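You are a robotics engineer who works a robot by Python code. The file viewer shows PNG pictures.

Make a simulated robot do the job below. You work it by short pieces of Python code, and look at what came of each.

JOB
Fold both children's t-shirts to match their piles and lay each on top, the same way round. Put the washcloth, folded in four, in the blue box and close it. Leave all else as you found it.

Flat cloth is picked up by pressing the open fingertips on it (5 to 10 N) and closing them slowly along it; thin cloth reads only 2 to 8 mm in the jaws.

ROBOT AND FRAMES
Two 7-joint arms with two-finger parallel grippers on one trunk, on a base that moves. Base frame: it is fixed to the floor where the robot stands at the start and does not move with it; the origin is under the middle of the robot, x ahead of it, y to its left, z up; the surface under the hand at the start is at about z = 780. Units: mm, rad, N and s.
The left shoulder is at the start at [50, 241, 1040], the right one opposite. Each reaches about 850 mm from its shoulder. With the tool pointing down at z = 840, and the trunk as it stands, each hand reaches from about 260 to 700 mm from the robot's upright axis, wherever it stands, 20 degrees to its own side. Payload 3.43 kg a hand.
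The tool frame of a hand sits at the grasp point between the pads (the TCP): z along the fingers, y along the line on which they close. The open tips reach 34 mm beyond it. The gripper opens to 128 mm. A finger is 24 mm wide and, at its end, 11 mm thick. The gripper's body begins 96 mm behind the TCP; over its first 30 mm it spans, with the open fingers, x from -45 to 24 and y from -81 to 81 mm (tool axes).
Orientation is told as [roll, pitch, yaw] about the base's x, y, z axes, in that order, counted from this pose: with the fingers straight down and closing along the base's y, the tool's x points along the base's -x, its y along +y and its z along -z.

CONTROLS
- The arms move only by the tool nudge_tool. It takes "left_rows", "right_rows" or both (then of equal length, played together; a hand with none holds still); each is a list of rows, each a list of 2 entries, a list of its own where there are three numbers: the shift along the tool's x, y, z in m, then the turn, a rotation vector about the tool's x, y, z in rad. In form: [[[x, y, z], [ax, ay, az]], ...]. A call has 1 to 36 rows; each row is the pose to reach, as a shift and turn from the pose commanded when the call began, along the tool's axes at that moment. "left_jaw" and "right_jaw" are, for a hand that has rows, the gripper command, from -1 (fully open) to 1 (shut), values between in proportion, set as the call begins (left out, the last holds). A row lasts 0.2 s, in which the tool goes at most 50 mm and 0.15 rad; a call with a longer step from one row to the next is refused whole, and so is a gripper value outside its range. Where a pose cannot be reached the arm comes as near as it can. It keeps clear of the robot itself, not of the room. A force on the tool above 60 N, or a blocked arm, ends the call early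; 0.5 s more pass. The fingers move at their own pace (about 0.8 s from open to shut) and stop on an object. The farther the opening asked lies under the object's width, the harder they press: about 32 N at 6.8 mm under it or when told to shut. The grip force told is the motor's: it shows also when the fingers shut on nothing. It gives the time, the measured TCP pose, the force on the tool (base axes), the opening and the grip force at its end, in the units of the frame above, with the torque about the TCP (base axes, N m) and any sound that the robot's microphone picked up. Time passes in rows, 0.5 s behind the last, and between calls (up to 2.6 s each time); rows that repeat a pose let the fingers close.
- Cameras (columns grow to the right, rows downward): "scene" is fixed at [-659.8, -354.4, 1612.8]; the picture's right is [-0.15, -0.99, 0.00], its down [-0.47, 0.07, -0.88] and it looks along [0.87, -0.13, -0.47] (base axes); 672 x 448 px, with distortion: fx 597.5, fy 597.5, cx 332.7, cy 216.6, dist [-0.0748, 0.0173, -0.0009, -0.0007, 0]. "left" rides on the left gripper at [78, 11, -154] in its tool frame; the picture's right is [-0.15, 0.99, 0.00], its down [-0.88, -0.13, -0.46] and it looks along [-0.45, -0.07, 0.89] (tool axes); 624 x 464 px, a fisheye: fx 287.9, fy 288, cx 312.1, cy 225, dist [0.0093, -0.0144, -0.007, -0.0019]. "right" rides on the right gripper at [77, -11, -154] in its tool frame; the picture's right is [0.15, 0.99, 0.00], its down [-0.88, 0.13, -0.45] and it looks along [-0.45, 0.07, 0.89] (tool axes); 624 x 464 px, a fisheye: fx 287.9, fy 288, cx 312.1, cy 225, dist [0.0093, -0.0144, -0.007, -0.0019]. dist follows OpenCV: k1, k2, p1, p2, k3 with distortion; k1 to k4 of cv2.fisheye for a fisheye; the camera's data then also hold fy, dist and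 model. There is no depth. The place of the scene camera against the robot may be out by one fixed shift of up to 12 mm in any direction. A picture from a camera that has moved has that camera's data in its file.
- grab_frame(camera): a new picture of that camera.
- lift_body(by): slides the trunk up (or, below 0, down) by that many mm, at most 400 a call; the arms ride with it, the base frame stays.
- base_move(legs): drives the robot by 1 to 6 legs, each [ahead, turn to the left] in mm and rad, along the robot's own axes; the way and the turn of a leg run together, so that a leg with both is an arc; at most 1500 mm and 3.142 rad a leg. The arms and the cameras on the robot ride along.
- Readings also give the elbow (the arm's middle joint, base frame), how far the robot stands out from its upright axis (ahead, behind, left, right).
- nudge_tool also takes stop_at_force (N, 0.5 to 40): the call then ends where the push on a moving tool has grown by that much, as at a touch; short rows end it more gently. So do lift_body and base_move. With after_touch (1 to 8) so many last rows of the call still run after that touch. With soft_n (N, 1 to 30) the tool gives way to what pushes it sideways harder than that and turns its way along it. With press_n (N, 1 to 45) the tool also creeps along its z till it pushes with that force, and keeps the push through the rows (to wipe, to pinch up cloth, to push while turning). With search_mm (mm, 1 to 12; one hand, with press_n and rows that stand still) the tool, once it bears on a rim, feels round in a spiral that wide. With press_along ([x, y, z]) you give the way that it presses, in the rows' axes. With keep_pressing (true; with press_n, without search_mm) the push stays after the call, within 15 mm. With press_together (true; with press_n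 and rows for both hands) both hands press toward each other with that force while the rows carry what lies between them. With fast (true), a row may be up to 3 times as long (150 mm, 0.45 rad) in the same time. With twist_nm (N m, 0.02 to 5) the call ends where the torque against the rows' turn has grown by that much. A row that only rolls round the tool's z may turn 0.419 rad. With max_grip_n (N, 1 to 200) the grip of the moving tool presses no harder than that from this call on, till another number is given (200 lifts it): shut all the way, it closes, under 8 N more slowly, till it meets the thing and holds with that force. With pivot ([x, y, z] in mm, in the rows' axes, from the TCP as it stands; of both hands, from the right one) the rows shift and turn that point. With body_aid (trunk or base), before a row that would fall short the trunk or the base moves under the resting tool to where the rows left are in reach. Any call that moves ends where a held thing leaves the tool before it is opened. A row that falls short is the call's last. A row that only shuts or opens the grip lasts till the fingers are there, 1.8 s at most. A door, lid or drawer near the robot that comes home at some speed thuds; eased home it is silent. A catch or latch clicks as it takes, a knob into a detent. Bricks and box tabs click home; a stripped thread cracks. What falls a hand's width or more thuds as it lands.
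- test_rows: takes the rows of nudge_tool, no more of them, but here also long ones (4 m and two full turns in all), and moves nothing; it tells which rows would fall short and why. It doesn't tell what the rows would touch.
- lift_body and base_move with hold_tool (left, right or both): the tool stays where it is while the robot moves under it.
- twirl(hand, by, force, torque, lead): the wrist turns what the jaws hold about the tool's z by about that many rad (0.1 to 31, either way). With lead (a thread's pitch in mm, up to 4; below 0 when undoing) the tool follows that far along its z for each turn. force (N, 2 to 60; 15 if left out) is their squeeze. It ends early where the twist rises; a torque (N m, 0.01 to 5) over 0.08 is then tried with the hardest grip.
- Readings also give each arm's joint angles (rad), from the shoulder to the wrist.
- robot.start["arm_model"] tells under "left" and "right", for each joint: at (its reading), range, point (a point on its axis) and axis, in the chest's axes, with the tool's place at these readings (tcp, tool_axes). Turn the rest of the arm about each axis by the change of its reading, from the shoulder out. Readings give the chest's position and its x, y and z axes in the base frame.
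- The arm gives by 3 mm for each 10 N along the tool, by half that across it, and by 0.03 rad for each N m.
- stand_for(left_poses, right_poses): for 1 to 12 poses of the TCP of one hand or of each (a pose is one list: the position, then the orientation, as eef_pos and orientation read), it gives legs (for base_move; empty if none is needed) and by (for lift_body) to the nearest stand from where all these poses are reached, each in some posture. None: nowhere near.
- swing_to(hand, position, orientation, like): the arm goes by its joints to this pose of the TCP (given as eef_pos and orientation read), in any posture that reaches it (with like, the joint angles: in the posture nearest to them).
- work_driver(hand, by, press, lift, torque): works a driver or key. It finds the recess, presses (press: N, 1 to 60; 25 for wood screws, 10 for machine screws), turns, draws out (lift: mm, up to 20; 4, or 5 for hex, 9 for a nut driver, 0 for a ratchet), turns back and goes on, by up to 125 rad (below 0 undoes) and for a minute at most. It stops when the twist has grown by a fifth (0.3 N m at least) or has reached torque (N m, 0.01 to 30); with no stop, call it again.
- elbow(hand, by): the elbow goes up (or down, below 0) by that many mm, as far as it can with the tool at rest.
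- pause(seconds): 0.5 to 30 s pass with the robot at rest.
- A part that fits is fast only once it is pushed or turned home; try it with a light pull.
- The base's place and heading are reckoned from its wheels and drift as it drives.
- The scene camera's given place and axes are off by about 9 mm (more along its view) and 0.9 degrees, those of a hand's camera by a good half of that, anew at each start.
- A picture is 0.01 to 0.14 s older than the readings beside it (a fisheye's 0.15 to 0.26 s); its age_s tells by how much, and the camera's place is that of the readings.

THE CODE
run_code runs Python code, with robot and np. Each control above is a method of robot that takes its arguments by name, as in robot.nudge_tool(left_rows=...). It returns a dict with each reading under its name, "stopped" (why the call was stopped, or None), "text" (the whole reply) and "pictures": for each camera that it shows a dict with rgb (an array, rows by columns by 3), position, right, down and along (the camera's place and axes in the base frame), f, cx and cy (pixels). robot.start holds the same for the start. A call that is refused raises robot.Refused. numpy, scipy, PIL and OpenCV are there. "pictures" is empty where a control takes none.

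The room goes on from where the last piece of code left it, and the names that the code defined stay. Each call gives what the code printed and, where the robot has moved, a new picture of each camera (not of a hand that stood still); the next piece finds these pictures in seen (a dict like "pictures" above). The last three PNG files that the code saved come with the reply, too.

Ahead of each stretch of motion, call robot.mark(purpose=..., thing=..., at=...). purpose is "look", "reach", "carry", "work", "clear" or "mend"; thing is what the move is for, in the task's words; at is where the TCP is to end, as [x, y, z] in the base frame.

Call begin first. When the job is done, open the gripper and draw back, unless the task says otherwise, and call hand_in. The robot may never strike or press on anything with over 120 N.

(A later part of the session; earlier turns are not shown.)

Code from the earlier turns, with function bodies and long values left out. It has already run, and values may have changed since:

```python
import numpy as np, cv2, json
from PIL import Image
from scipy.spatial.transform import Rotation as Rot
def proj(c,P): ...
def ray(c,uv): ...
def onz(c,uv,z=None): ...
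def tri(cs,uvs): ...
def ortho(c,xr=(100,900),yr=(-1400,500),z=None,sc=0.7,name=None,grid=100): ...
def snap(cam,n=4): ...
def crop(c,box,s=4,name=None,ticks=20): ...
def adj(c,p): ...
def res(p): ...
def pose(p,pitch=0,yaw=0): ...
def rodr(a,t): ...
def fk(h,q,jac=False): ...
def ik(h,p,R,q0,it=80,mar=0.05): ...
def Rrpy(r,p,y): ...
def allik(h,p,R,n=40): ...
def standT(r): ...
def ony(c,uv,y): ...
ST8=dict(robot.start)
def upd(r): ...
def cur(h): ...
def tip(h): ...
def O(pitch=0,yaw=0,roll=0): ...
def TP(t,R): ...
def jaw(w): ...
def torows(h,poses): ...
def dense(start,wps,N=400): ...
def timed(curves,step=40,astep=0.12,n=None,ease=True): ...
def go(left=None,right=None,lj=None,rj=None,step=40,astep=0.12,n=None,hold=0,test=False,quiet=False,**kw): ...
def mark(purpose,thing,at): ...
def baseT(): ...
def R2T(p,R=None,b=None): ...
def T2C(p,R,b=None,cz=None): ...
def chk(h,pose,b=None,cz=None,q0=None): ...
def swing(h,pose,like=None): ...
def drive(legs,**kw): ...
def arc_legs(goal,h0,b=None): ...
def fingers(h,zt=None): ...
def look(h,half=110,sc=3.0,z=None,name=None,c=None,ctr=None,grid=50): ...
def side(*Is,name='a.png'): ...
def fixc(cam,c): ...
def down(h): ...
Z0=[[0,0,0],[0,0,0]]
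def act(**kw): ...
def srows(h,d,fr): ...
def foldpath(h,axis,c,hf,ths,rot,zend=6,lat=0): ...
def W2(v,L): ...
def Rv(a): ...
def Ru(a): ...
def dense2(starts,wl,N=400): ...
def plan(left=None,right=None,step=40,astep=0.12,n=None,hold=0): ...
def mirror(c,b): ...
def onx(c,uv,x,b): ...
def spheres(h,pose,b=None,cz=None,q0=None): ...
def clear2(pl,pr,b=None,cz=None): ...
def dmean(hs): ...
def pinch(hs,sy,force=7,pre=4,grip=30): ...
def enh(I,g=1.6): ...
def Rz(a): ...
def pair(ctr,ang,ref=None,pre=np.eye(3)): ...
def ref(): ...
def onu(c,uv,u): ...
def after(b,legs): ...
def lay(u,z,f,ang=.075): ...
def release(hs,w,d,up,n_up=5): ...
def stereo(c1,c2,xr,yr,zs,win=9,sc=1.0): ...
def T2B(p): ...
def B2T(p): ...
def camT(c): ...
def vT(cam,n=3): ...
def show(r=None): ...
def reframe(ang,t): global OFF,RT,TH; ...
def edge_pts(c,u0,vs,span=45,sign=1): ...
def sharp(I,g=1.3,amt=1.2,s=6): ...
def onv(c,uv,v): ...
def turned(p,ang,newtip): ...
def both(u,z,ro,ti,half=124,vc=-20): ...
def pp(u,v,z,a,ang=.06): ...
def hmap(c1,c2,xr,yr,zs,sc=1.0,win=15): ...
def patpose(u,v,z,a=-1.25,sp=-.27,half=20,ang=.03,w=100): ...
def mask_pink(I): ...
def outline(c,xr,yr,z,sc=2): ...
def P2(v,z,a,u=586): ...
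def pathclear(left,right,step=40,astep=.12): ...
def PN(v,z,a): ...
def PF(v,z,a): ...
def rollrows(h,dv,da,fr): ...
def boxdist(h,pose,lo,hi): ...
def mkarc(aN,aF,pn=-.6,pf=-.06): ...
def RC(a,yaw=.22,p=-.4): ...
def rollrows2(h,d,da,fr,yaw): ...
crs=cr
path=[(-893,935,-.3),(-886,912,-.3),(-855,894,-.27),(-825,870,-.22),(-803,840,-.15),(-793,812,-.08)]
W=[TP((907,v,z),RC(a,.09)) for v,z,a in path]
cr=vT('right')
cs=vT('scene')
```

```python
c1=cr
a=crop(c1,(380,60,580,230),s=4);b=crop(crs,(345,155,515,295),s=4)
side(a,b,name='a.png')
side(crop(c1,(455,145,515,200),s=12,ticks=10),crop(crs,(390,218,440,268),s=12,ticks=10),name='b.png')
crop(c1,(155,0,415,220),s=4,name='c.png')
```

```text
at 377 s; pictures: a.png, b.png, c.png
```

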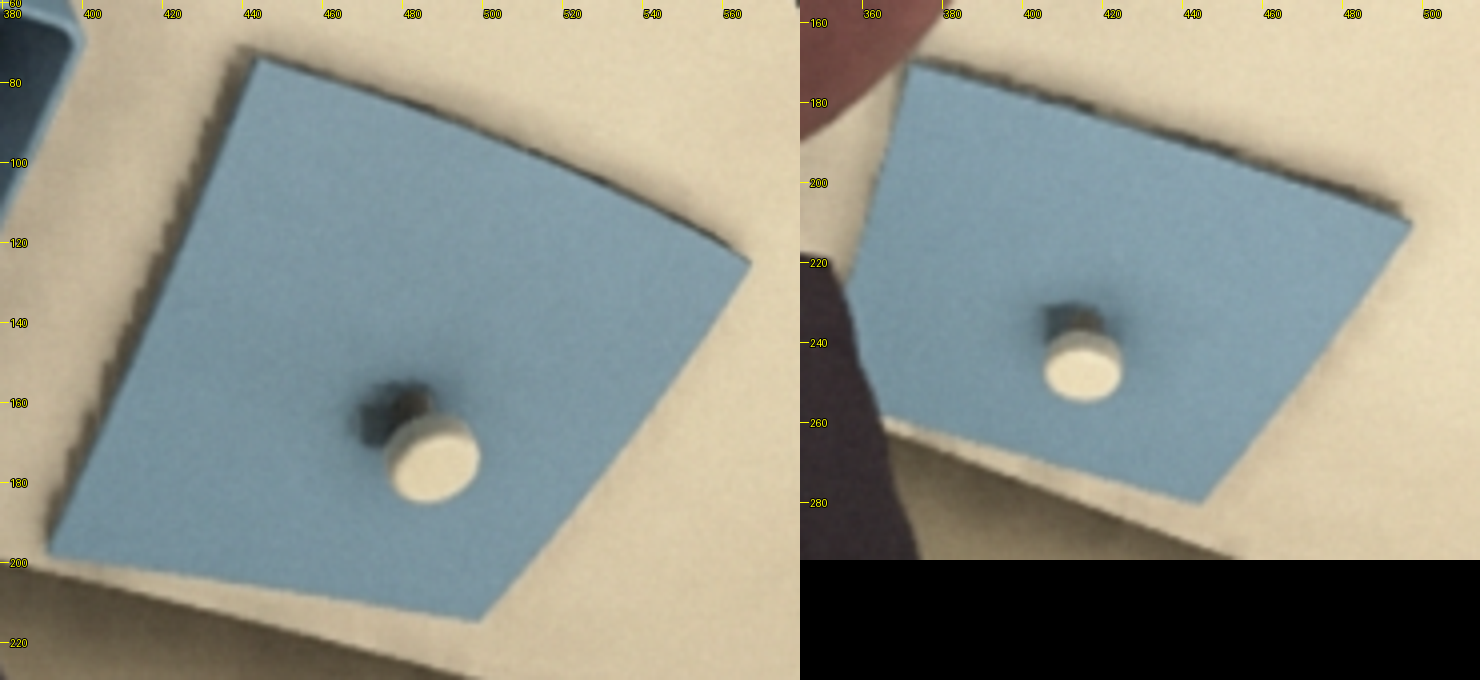

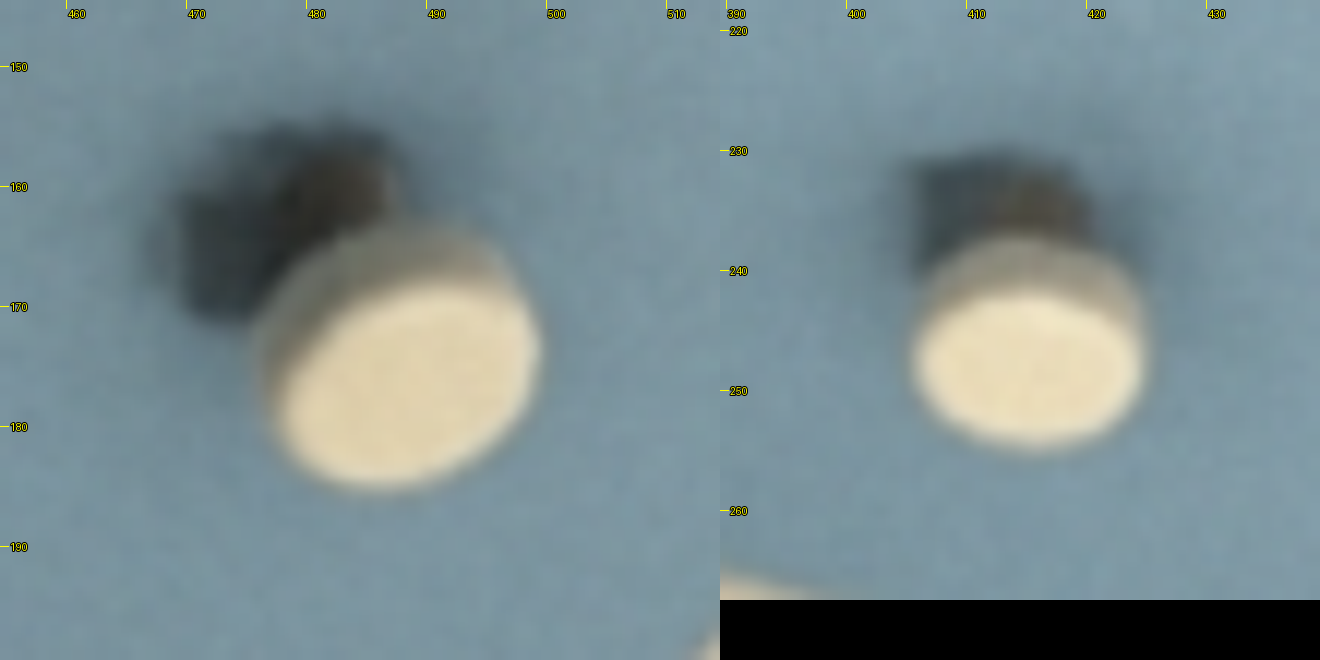

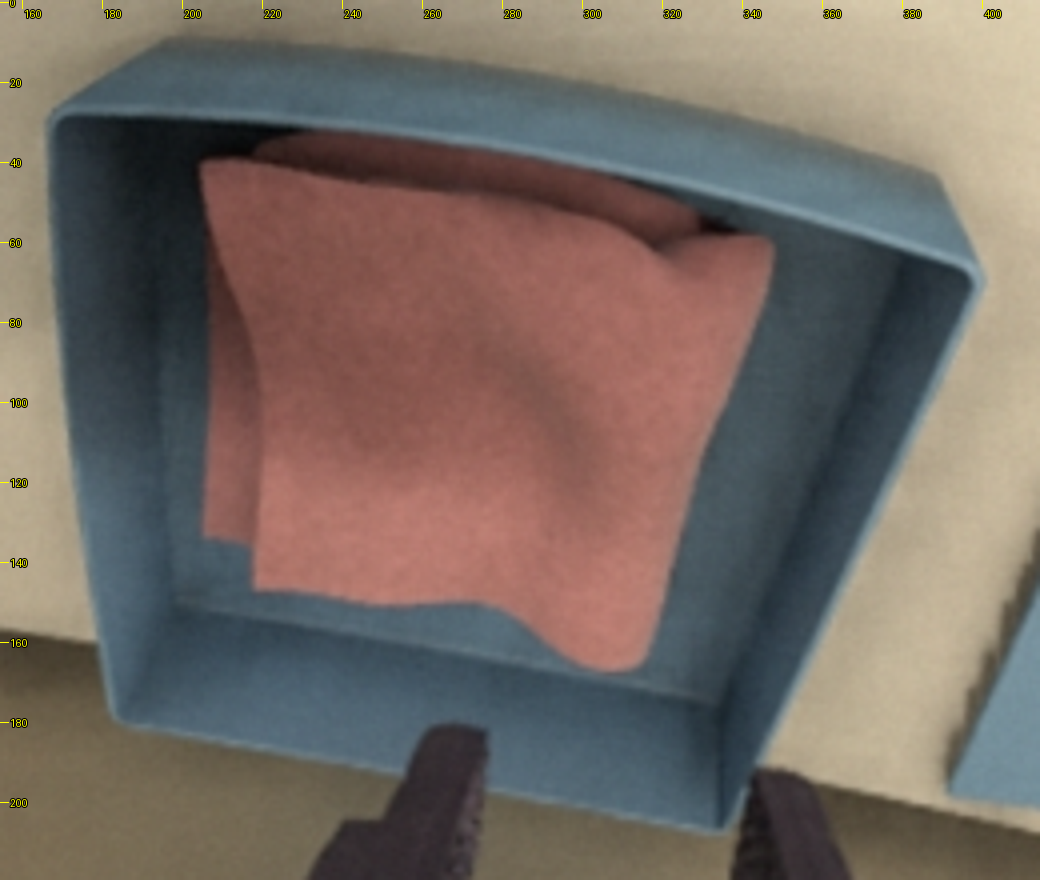

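```python
h_=lambda p:(p[0]-.5,p[1]-.5)
A=[(443.5,73.5),(567,125),(499,215),(391.5,197.5)];B=[(371.5,170.5),(497.5,210.5),(444.5,280.5)]
for a_,b_ in zip(A,B): print(tri([c1,crs],[h_(a_),h_(b_)]))
print('knob',tri([c1,crs],[h_((488.7,176.8)),h_((415.2,248.3))]))
def quad(c,uvs,z):
    P=np.array([onz(c,h_(p),z)[0] for p in uvs]);E=np.roll(P,-1,0)-P
    ang=[(np.arctan2(e[1],e[0])+np.pi/4)%(np.pi/2)-np.pi/4 for e in E]
    print(z,'ctr',P.mean(0).round(1),'sides',np.linalg.norm(E,axis=1).round(1),'ang',np.round(ang,3),np.mean(ang).round(3));return P
for z in(788,792,796): quad(c1,A,z)
Bx=[(165.5,26.5),(402,67),(336,208),(182,180.5)]
for z in(836,840,844): print(quad(c1,Bx,z).round(1)[:,:2].tolist())
print('bottom',[onz(c1,h_(p),780)[0].round(1) for p in[(195,9.5),(388.5,43)]])
for z in(815,820,825): print(z,onz(c1,h_((488.7,176.8)),z).round(1),onz(crs,h_((415.2,248.3)),z).round(1), np.linalg.norm(onz(crs,(405.8,247),z)-onz(crs,(424.6,248),z)).round(1))
```

```text
(array([ 810.75, -682.19,  793.89]), [0.696174962257027, 0.6961749622568938])
(array([ 782.93, -482.56,  795.19]), [1.0565647615372942, 1.0565647615372424])
(array([ 982.4 , -454.51,  794.95]), [2.0476595289222774, 2.0476595289224444])
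knob (array([ 897.5 , -567.05,  822.95]), [1.5086015126517982, 1.5086015126517878])
788 ctr [ 901.8 -560.5  788. ] sides [208.2 208.6 208.2 206.4] ang [0.13 0.14 0.12 0.14] 0.137
792 ctr [ 899.3 -564.2  792. ] sides [205.3 205.6 205.2 203.5] ang [0.13 0.14 0.12 0.14] 0.137
796 ctr [ 896.8 -567.9  796. ] sides [202.3 202.6 202.3 200.5] ang [0.13 0.14 0.12 0.14] 0.137
836 ctr [ 910.1 -840.9  836. ] sides [204.3 202.3 204.2 202.9] ang [0.01 0.01 0.01 0.01] 0.012
[[810.1, -944.0], [807.5, -739.7], [1009.9, -737.8], [1013.0, -942.0]]
840 ctr [ 907.  -840.5  840. ] sides [200.8 198.8 200.6 199.4] ang [0.01 0.01 0.01 0.01] 0.012
[[808.7, -941.9], [806.2, -741.1], [1005.0, -739.2], [1008.0, -939.9]]
844 ctr [ 903.8 -840.2  844. ] sides [197.3 195.3 197.1 195.9] ang [0.01 0.01 0.01 0.01] 0.012
[[807.3, -939.7], [804.8, -742.5], [1000.1, -740.7], [1003.1, -937.8]]
bottom [array([ 809.3, -939.8,  780. ]), array([ 806.1, -743.6,  780. ])]
815 [[ 904.7 -557.   815. ]] [[ 903.9 -564.2  815. ]] 31.3
820 [[ 901.2 -562.2  820. ]] [[ 898.6 -566.7  820. ]] 30.8
825 [[ 897.7 -567.4  825. ]] [[ 893.3 -569.2  825. ]] 30.3
at 377 s; pictures: none, as the robot has not moved
```

```python
RK=O(-.55,.13);zk=RK[:,2];KN=np.array([897.5,-567,818.5]);TK=KN+14*zk
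W=[TP((880,-660,925),O(-.54,.12)),TP(TK-zk*55,RK)]
go(right=W+[TP(TK,RK)],test=True)
print(clear2(cur('left'),TP(TK,RK)))
mark('reach','lid of the blue box',TK-zk*34)
go(right=W,rj=60)
c2=vT('right')
side(crop(c2,(250,130,370,250),s=6,ticks=10),look('right',130,2.7,z=795,c=c2,ctr=(897,-567),grid=25))
```

```text
10 rows: every row is in reach
clear 218 (13,31) L [ 2.1   1.16 -1.84  2.01  1.94 -1.24 -0.2 ] 0 R [ 1.68 -0.11 -2.04  0.64  1.64 -0.95  0.78] 0 lowest 900
left tip [ 600.7 -368.1  926.5] rpy [ 0.   -0.45 -0.95] w 48.0 g 0.1 F [-1.  -0.7  0.7] q [ 1.73  1.18 -1.4   2.02  1.84 -1.39 -0.15] elb [ 316.  -80. 1088.]
right tip [ 875.8 -569.3  854.1] rpy [-0.   -0.55  0.13] w 60.5 g 0.3 F [-1.3  0.9 -0.3] q [ 1.63  0.05 -1.61  0.93  1.22 -1.22  0.9 ] elb [ 547. -821. 1081.]
base [ 167.9  -611.46    0.08] chest z 1062.3 t 379.6
at 380 s; pictures: scene, right, a.png
```

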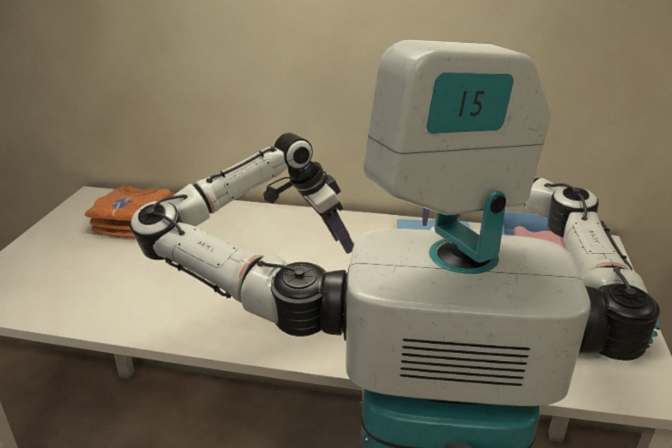

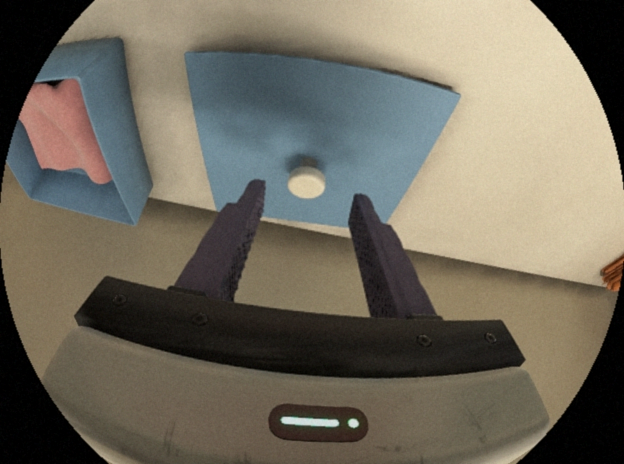

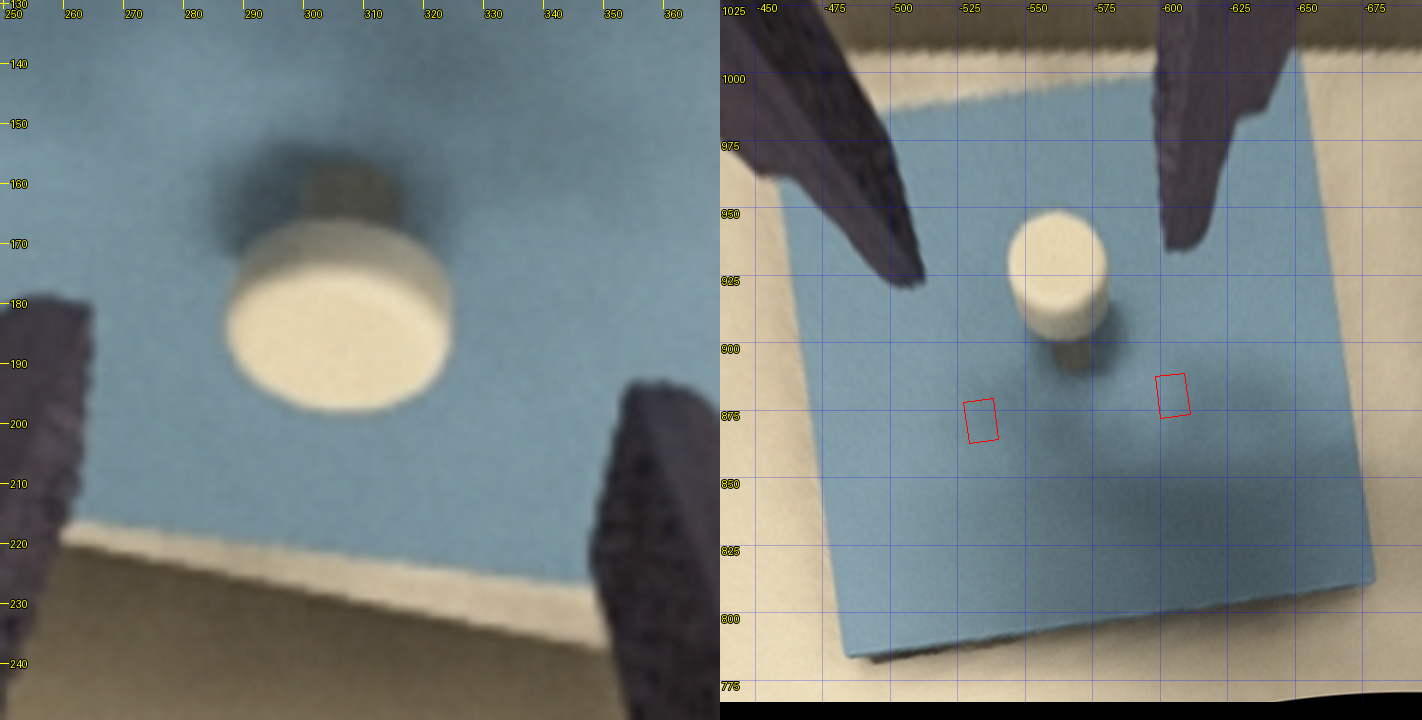

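```python
K,e=tri([c1,c2],[h_((488.7,176.8)),h_((305.7,186.2))]);print(K,e)
print(tri([c1,c2],[h_((443.5,73.5)),h_((185,52.5))]),tri([c1,c2],[h_((567,125)),h_((461,94))]))
KN=np.array([K[0],K[1],K[2]-5.5]);TK=KN+13*zk;print(TK)
assert abs(K[2]-824)<5
mark('reach','lid of the blue box',TK-zk*34)
go(right=[TP(TK,RK)],step=20,quiet=True)
print(tip('right'),ST8['right_contact_force'])
mark('work','lid of the blue box: grip the knob',TK-zk*34)
r=act(right_rows=[Z0],right_jaw=1,max_grip_n=30)
c3=vT('right')
```

```text
[ 896.94 -567.75  823.6 ] [1.5714117629474298, 1.5714117629471427]
(array([ 812.32, -680.52,  792.25]), [0.5404581153567806, 0.5404581153564278]) (array([ 782.34, -486.18,  798.76]), [0.6491004784139016, 0.6491004784136796])
[ 903.68 -566.87  807.02]
[ 903.82 -566.92  807.04] [-0.7, 0.1, -1.4]
left tip [ 600.8 -367.9  926.5] rpy [ 0.   -0.45 -0.95] w 48.0 g 0.0 F [-1.2 -0.5  0.7] q [ 1.73  1.18 -1.4   2.02  1.84 -1.39 -0.15] elb [ 316.  -80. 1088.]
right tip [ 903.6 -566.6  806.3] rpy [ 0.01 -0.54  0.13] w 30.4 g 31.9 F [-0.2  0.2 -1.1] q [ 1.54 -0.06 -1.6   0.67  1.2  -1.11  0.77] elb [ 543. -788. 1051.]
base [ 167.9  -611.46    0.08] chest z 1062.3 t 382.2
at 382 s; pictures: scene, right
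```

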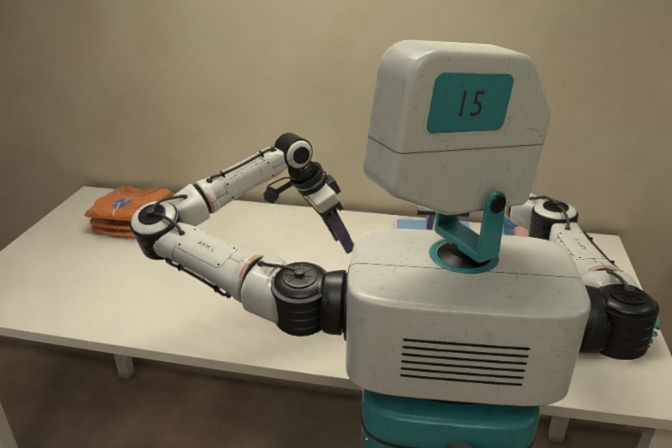

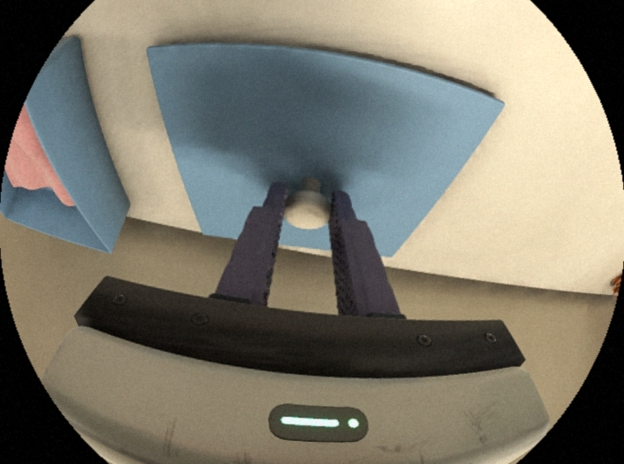

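```python
from scipy.optimize import least_squares
Lq=[(147.5,48),(504,103.5),(391,258),(201.5,233.5)]
P=quad(c3,Lq,795);print(P.round(1))
LC=np.array([897,-567.5,795.]);LA=.137
p0,R0_=cur('right')
def lidpose(ctr,ang):
    M=Rz(ang-LA);return (np.array(ctr,float)+M@(p0-LC),M@R0_)
W=[lidpose((897,-570,835),.137),lidpose((899,-620,878),.115),lidpose((904,-760,882),.05),lidpose((907,-840.5,868),.012)]
go(right=W,step=30,test=True)
mark('carry','lid of the blue box',W[-1][0])
go(right=W,step=30)
c4=vT('right');cs=vT('scene')
side(ortho(c4,(770,1040),(-975,-705),z=868,sc=2.6,grid=25),ortho(c4,(770,1040),(-975,-705),z=840,sc=2.6,grid=25))
Image.fromarray(cs['rgb']).crop((480,170,620,290)).resize((980,840),Image.LANCZOS).save('b.png')
```

```text
795 ctr [ 895.6 -568.   795. ] sides [196.  198.5 197.4 194.4] ang [0.14 0.14 0.12 0.14] 0.135
[[ 812.1 -678.5  795. ]
 [ 784.4 -484.5  795. ]
 [ 981.  -456.4  795. ]
 [1004.7 -652.4  795. ]]
14 rows: every row is in reach
left tip [ 600.9 -368.   926.5] rpy [ 0.   -0.45 -0.95] w 48.0 g 0.0 F [-1.  -0.2  0.7] q [ 1.73  1.18 -1.4   2.02  1.84 -1.39 -0.15] elb [ 316.  -80. 1087.]
right tip [ 913.3 -841.3  879.2] rpy [ 0.   -0.55  0.01] w 30.4 g 32.2 F [-1.2  1.  -0.2] q [ 1.65  0.62 -1.55  1.13  1.29 -1.2   0.63] elb [ 513. -992. 1083.]
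base [ 167.9  -611.46    0.08] chest z 1061.9 t 385.4
at 385 s; pictures: scene, right, a.png, b.png
```

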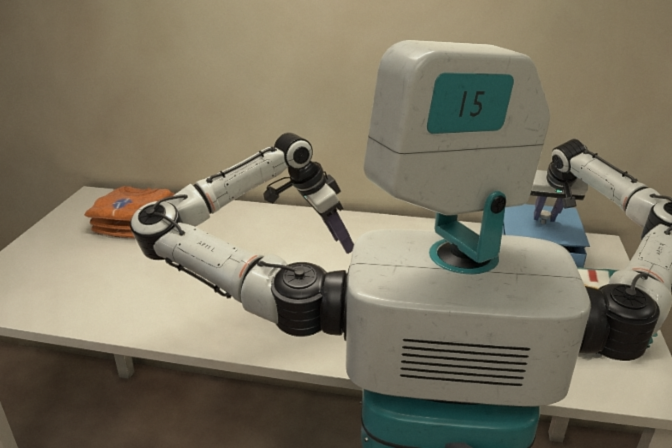

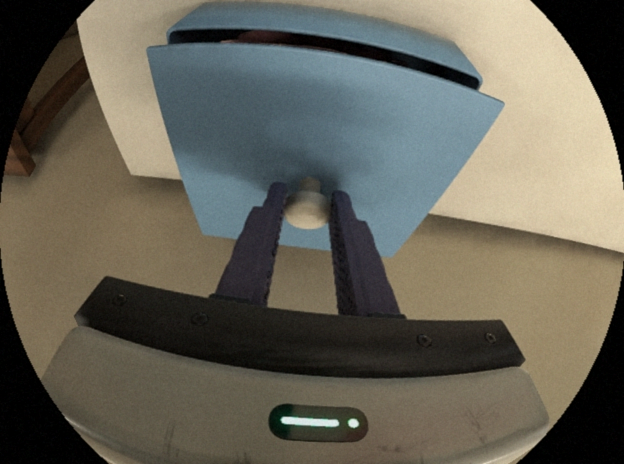

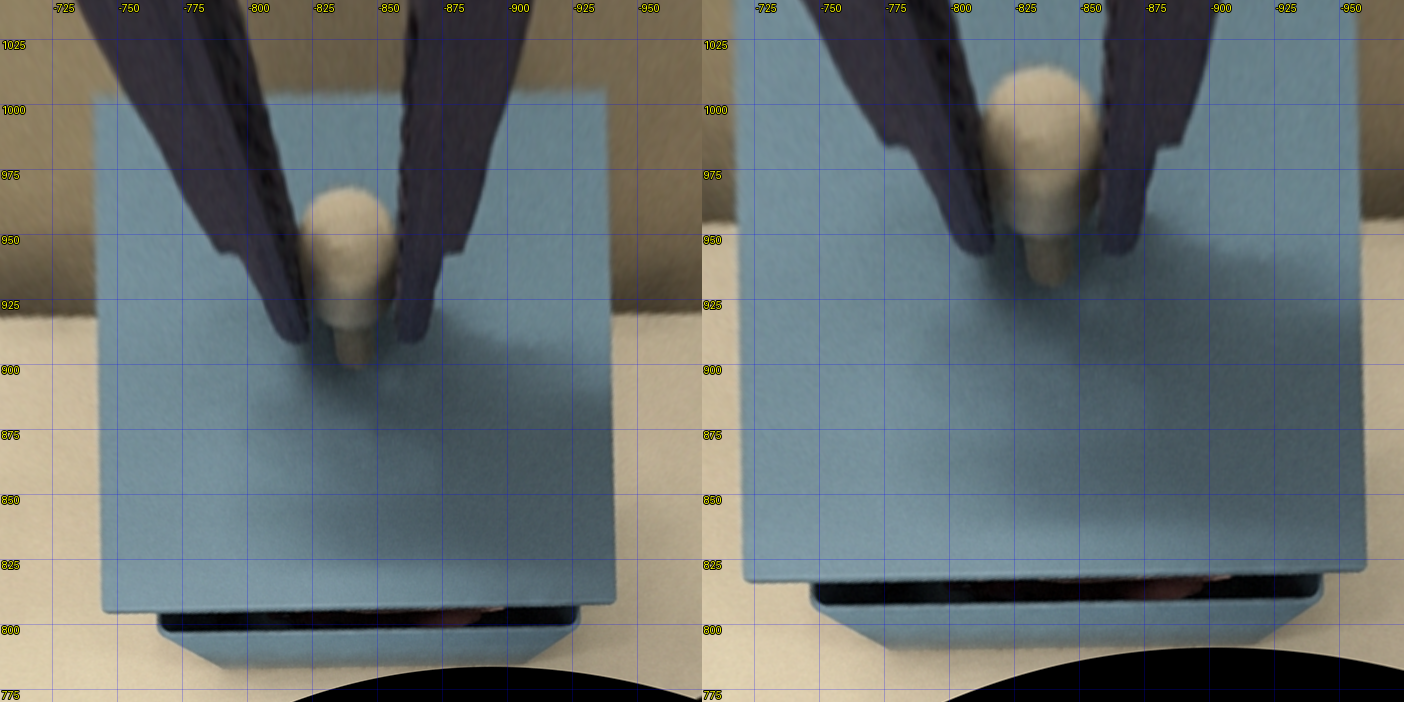

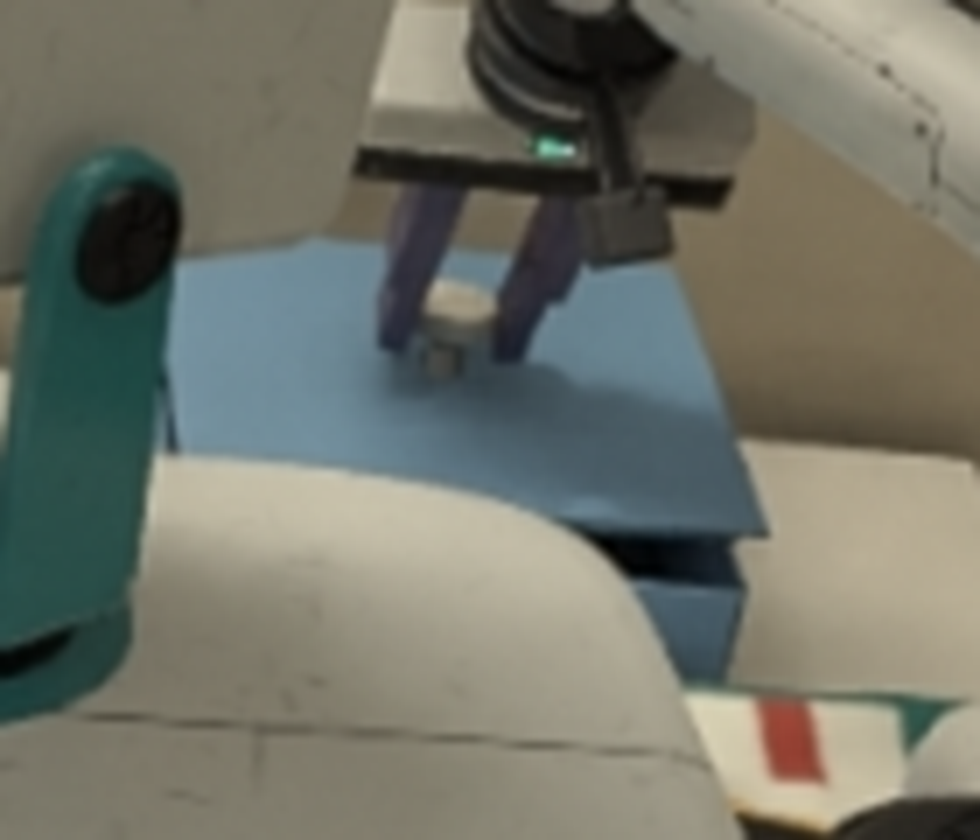

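```python
W=[lidpose((908,-842,858),.010),lidpose((908,-842,838),.010)]
mark('carry','lid of the blue box',lidpose((908,-842,843),.01)[0])
r=go(right=W,step=5,stop_at_force=6)
print('lid top z',(cur('right')[0]-p0+LC).round(1))
c5=vT('right');cs=vT('scene')
side(sharp(Image.fromarray(c5['rgb']).crop((130,0,520,160)).resize((1365,560),Image.LANCZOS)))
Image.fromarray(cs['rgb']).crop((480,170,620,290)).resize((980,840),Image.LANCZOS).save('b.png')
```

```text
STOPPED: stopped in row 8 (right hand): the force on the tool changed by as much as was asked; the commanded pose now lies on the row's line, as far along as the tool got
  > stopped in row 8 (right hand): the force on the tool changed by as much as was asked; the commanded pose now lies on the row's line, as far along as the tool got
left tip [ 600.7 -367.9  926.5] rpy [ 0.   -0.45 -0.95] w 48.0 g 0.1 F [-0.9 -0.8  1.1] q [ 1.73  1.18 -1.4   2.02  1.84 -1.39 -0.15] elb [ 316.  -80. 1087.]
right tip [ 915.1 -841.1  862.3] rpy [ 0.   -0.55  0.01] w 30.4 g 32.1 F [-1.3  0.5  0.9] q [ 1.62  0.62 -1.55  1.13  1.27 -1.18  0.64] elb [ 514. -992. 1074.]
base [ 167.9  -611.46    0.08] chest z 1061.8 t 387.4
lid top z [ 908.2 -839.8  850.9]
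at 387 s; pictures: scene, right, a.png, b.png
```

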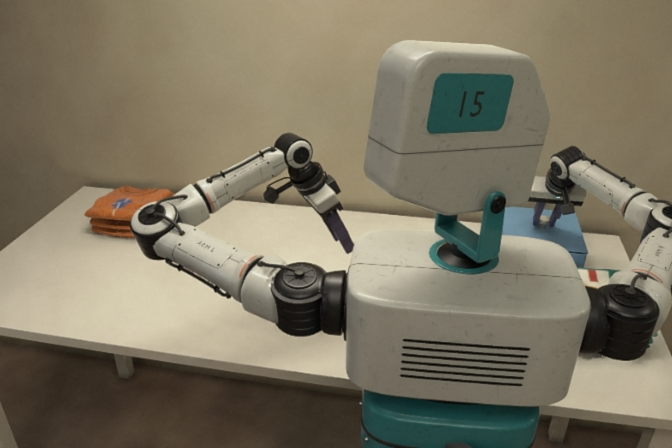

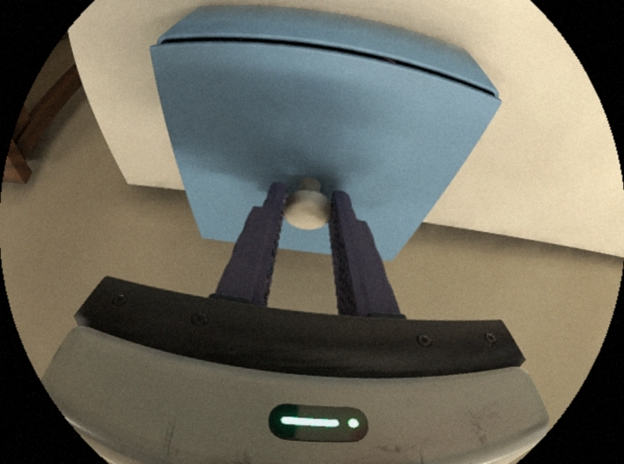

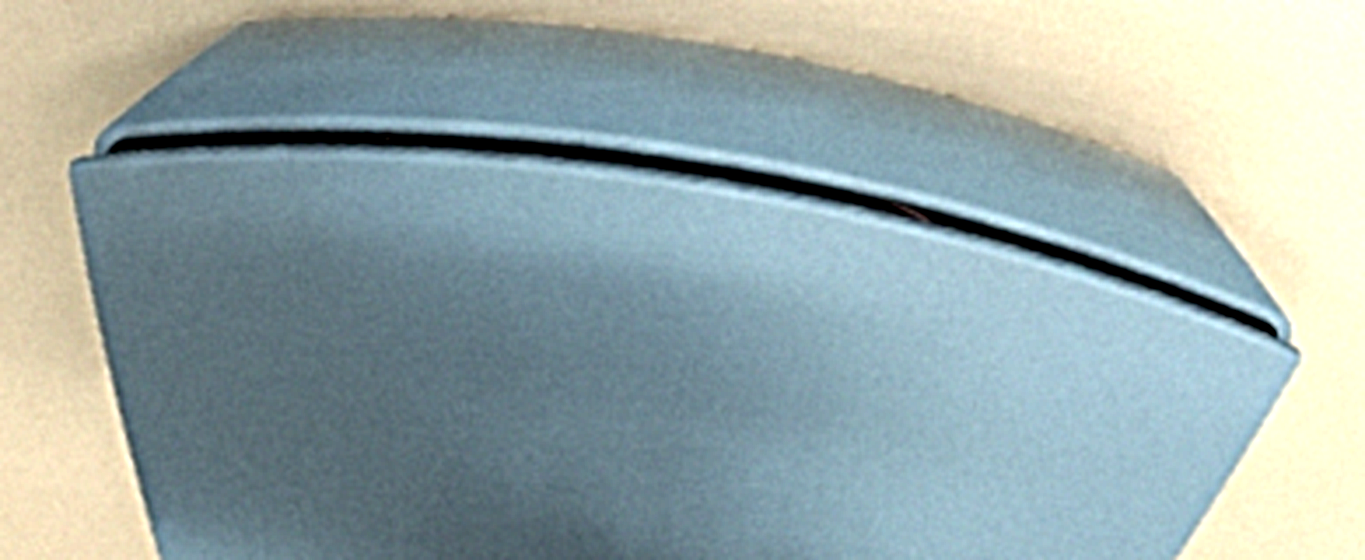

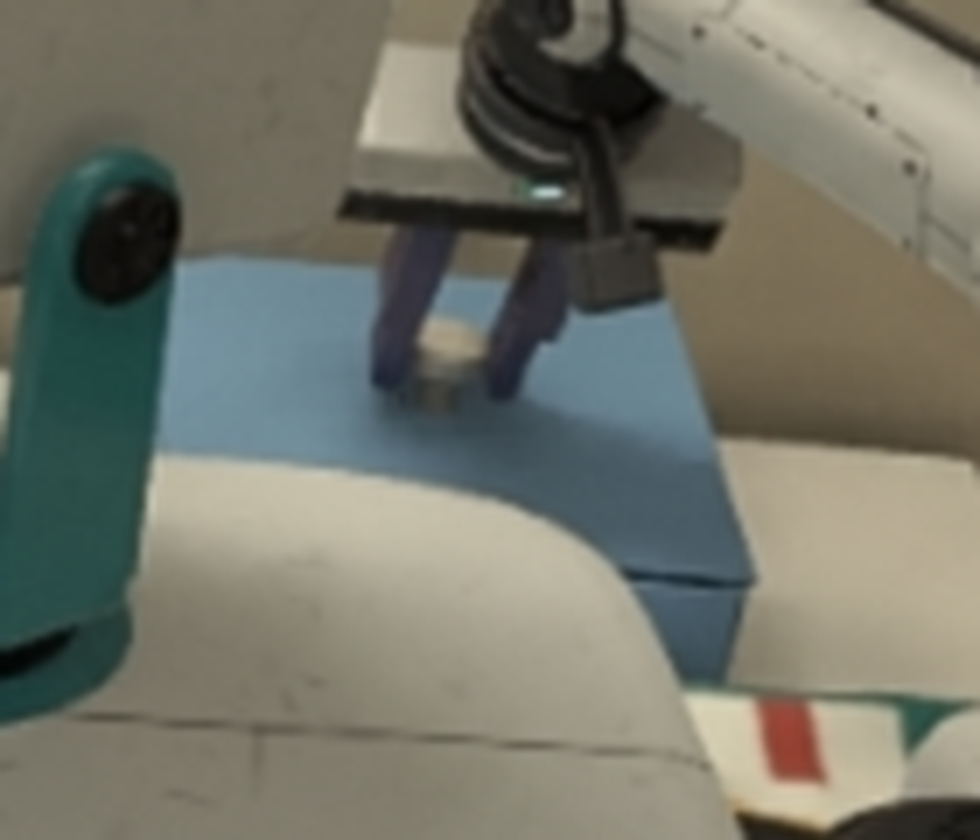

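```python
side(crop(c5,(140,25,180,65),s=9,ticks=10),crop(c5,(480,80,520,120),s=9,ticks=10),crop(c5,(185,220,225,260),s=9,ticks=10),crop(c5,(372,240,412,280),s=9,ticks=10),name='a.png')
side(crop(c4,(140,20,180,60),s=9,ticks=10),crop(c4,(470,70,510,110),s=9,ticks=10),crop(c4,(185,220,225,260),s=9,ticks=10),crop(c4,(372,240,412,280),s=9,ticks=10),name='b.png')
```

```text
at 387 s; pictures: a.png, b.png
```

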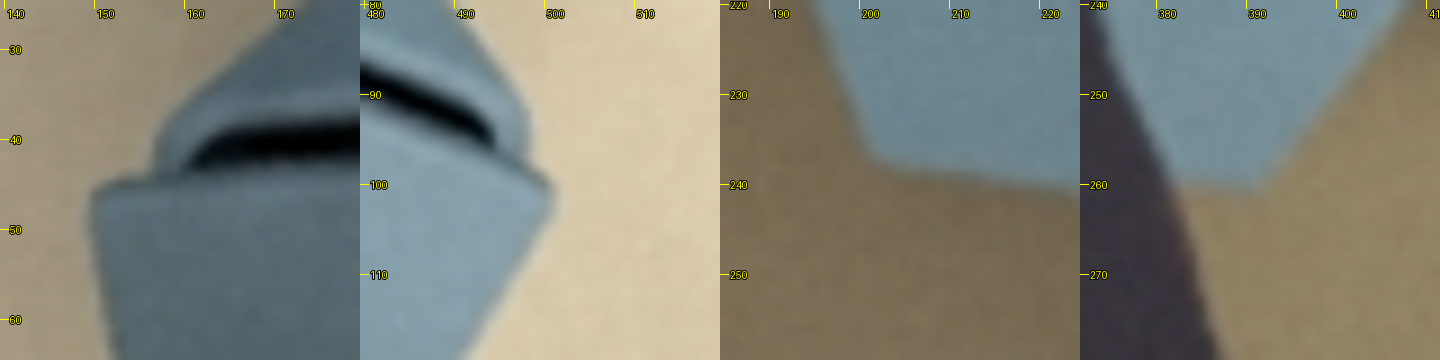

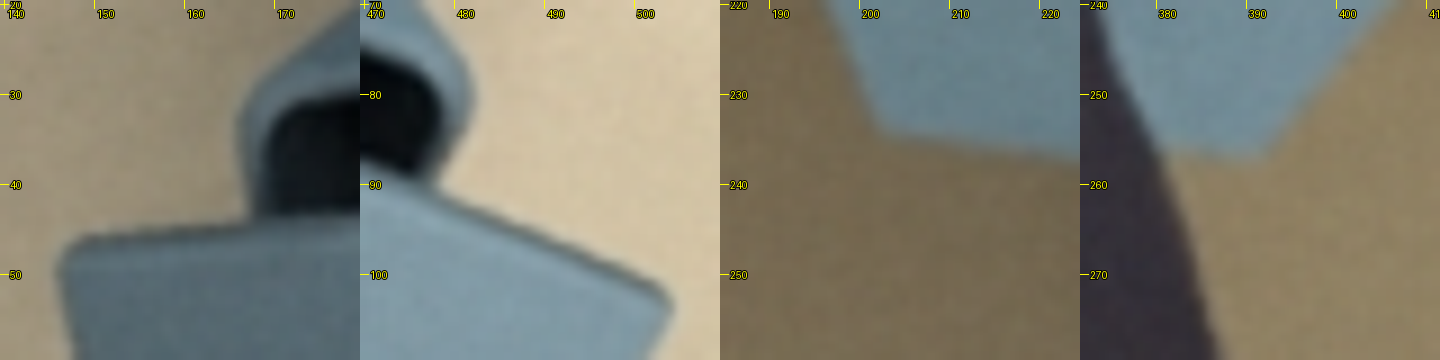

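```python
def fitlid(c,uv,S):
    sq=np.array([[-1,-1,0],[-1,1,0],[1,1,0],[1,-1,0]])*S/2
    f=lambda x:(proj(c,x[:3]+sq@Rot.from_rotvec(x[3:]).as_matrix().T)-np.array(uv)).ravel()
    s=least_squares(f,[907,-841,850,0,0,0]);x=s.x
    print('S',S,'ctr',x[:3].round(1),'rot',np.round(x[3:],3).tolist(),'res',np.abs(s.fun).max().round(2),'corners',(x[:3]+sq@Rot.from_rotvec(x[3:]).as_matrix().T).round(1).tolist())
U5=[(149,47),(501.5,101),(392,260.3),(201.3,237.3)];U4=[(145.7,48.3),(504.7,103.5),(392.3,257),(202.5,234.2)]
for S in(198,200,202): fitlid(c5,U5,S)
for S in(198,200): fitlid(c4,U4,S)
for z in(838,840,842):
    a_=onz(c5,(156.3,36.5),z)[0];b_=onz(c5,(500.5,93),z)[0];print('rim5',z,a_.round(1),b_.round(1),np.linalg.norm(a_-b_).round(1))
print(tri([c5,c1],[(156.3,36.5),h_((165.5,26.5))]),tri([c5,c1],[(500.5,93),h_((402,67))]))
print([onz(c5,p,780)[0].round(1) for p in[(130+250/3.5,20/3.5),(130+1180/3.5,176/3.5)]])
```

```text
S 198 ctr [ 908.8 -841.2  850.6] rot [0.003, -0.037, 0.02] res 0.55 corners [[811.8, -942.1, 846.7], [807.9, -744.2, 847.2], [1005.7, -740.2, 854.6], [1009.7, -938.2, 854.0]]
S 200 ctr [ 910.4 -841.   849.3] rot [0.003, -0.037, 0.02] res 0.55 corners [[812.5, -943.0, 845.3], [808.4, -743.1, 845.9], [1008.3, -739.1, 853.3], [1012.3, -939.0, 852.7]]
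S 202 ctr [ 912.  -840.9  848. ] rot [0.003, -0.037, 0.02] res 0.55 corners [[813.1, -943.9, 844.0], [809.0, -742.0, 844.5], [1010.8, -737.9, 852.0], [1014.9, -939.9, 851.4]]
S 198 ctr [ 906.  -841.1  867.6] rot [0.003, 0.001, 0.021] res 0.3 corners [[809.2, -942.2, 867.4], [805.0, -744.2, 868.0], [1002.9, -740.0, 867.8], [1007.1, -938.0, 867.2]]
S 200 ctr [ 907.6 -841.   866.3] rot [0.003, 0.001, 0.021] res 0.3 corners [[809.8, -943.1, 866.1], [805.5, -743.1, 866.7], [1005.5, -738.9, 866.5], [1009.7, -938.8, 865.8]]
rim5 838 [ 809.3 -941.6  838. ] [ 806.8 -740.7  838. ] 200.9
rim5 840 [ 808.5 -940.4  840. ] [ 806.  -742.3  840. ] 198.2
rim5 842 [ 807.7 -939.2  842. ] [ 805.2 -743.8  842. ] 195.4
(array([ 814.02, -949.27,  825.82]), [0.35403350062882705, 0.3540335006289543]) (array([ 807.09, -740.13,  837.26]), [0.013698339808409244, 0.013698339808403072])
[array([ 808.9, -936.6,  780. ]), array([ 805.9, -743. ,  780. ])]
at 387 s; pictures: none, as the robot has not moved
```

```python
p,R=cur('right');ctr=np.array([910,-841,849.])
def adj(d,da): M=Rz(da);return (ctr+np.array(d)+M@(p-ctr),M@R)
mark('mend','lid of the blue box: seat it',adj((-3.5,1.8,-9),-.008)[0])
rows=torows('right',[adj((-1.5,.8,3),-.004),adj((-3.5,1.8,2),-.008),adj((-3.5,1.8,-2),-.008),adj((-3.5,1.8,-5),-.008),adj((-3.5,1.8,-8),-.008),adj((-3.5,1.8,-11),-.008),adj((-3.5,1.8,-14),-.008)])
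r=act(right_rows=rows,stop_at_force=7)
print('lid top',(cur('right')[0]-p0+LC).round(1))
c6=vT('right');cs=vT('scene')
side(sharp(Image.fromarray(c6['rgb']).crop((130,0,520,160)).resize((1365,560),Image.LANCZOS)))
side(crop(c6,(140,25,180,65),s=9,ticks=10),crop(c6,(480,80,520,120),s=9,ticks=10),crop(c6,(185,220,225,260),s=9,ticks=10),crop(c6,(372,240,412,280),s=9,ticks=10),name='b.png')
```

```text
STOPPED: stopped in row 6 (right hand): the force on the tool changed by as much as was asked; the commanded pose now lies on the row's line, as far along as the tool got
  > stopped in row 6 (right hand): the force on the tool changed by as much as was asked; the commanded pose now lies on the row's line, as far along as the tool got
left tip [ 600.6 -367.9  926.5] rpy [ 0.   -0.45 -0.95] w 48.0 g 0.1 F [-1.1 -0.9  0.6] q [ 1.73  1.18 -1.4   2.02  1.84 -1.39 -0.15] elb [ 316.  -80. 1087.]
right tip [ 911.6 -840.2  862.3] rpy [ 0.   -0.55 -0.  ] w 30.4 g 32.4 F [0.7 0.1 1.3] q [ 1.61  0.63 -1.54  1.16  1.25 -1.18  0.67] elb [ 513. -995. 1073.]
base [ 167.99 -611.43    0.08] chest z 1061.8 t 389.1
lid top [ 904.6 -838.7  850.8]
Traceback (most recent call last):
  File "code170", line 7, in <module>
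    c6=vT('right');cs=vT('scene')
  File "code67", line 13, in vT
    return camT(fixc(cam,c))
                ~~~~^^^^^^^
  File "code19", line 5, in fixc
    du,dv=HC[cam];return adj(c,np.concatenate([(c['down']*du-c['right']*dv)/c['f'],np.zeros(3)]))
                         ~~~^^^^^^^^^^^^^^^^^^^^^^^^^^^^^^^^^^^^^^^^^^^^^^^^^^^^^^^^^^^^^^^^^^^^^
  File "code170", line 2, in adj
    def adj(d,da): M=Rz(da);return (ctr+np.array(d)+M@(p-ctr),M@R)
                                    ~~~^~~~~~~~~~~~
TypeError: unsupported operand type(s) for +: 'float' and 'dict'
at 389 s; pictures: scene, right
```

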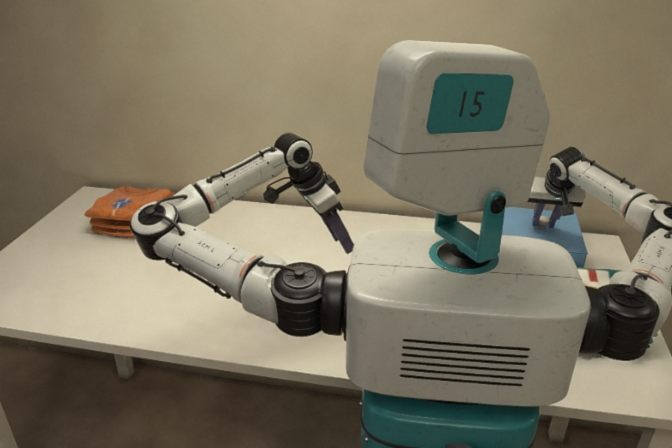

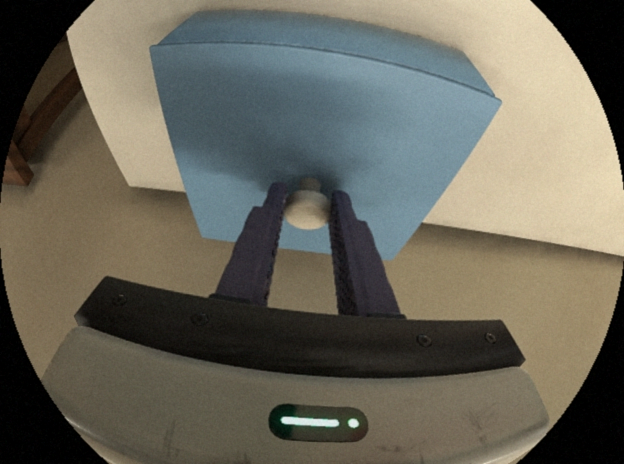

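```python
def adj(c,p):
    c=dict(c);R=Rot.from_rotvec(p[:3]).as_matrix()
    for k in('right','down','along'): c[k]=R@c[k]
    c['position']=c['position']+p[3:6];return c
c6=vT('right');cs=vT('scene',6);cl=vT('left')
side(crop(c6,(140,25,180,65),s=9,ticks=10),crop(c6,(480,80,520,120),s=9,ticks=10),crop(c6,(185,220,225,260),s=9,ticks=10),crop(c6,(372,240,412,280),s=9,ticks=10),name='b.png')
side(sharp(Image.fromarray(c6['rgb']).crop((130,0,520,160)).resize((1365,560),Image.LANCZOS)))
side(Image.fromarray(cs['rgb']).crop((495,190,605,280)).resize((770,630),Image.LANCZOS),Image.fromarray(cl['rgb']).crop((265,265,395,335)).resize((780,420),Image.LANCZOS),name='c.png')
print(ST8['right_contact_force'],ST8['right_moment'])
```

```text
[0.7, -0.1, 1.3] [-0.07, -0.02, 0.1]
at 389 s; pictures: b.png, a.png, c.png
```

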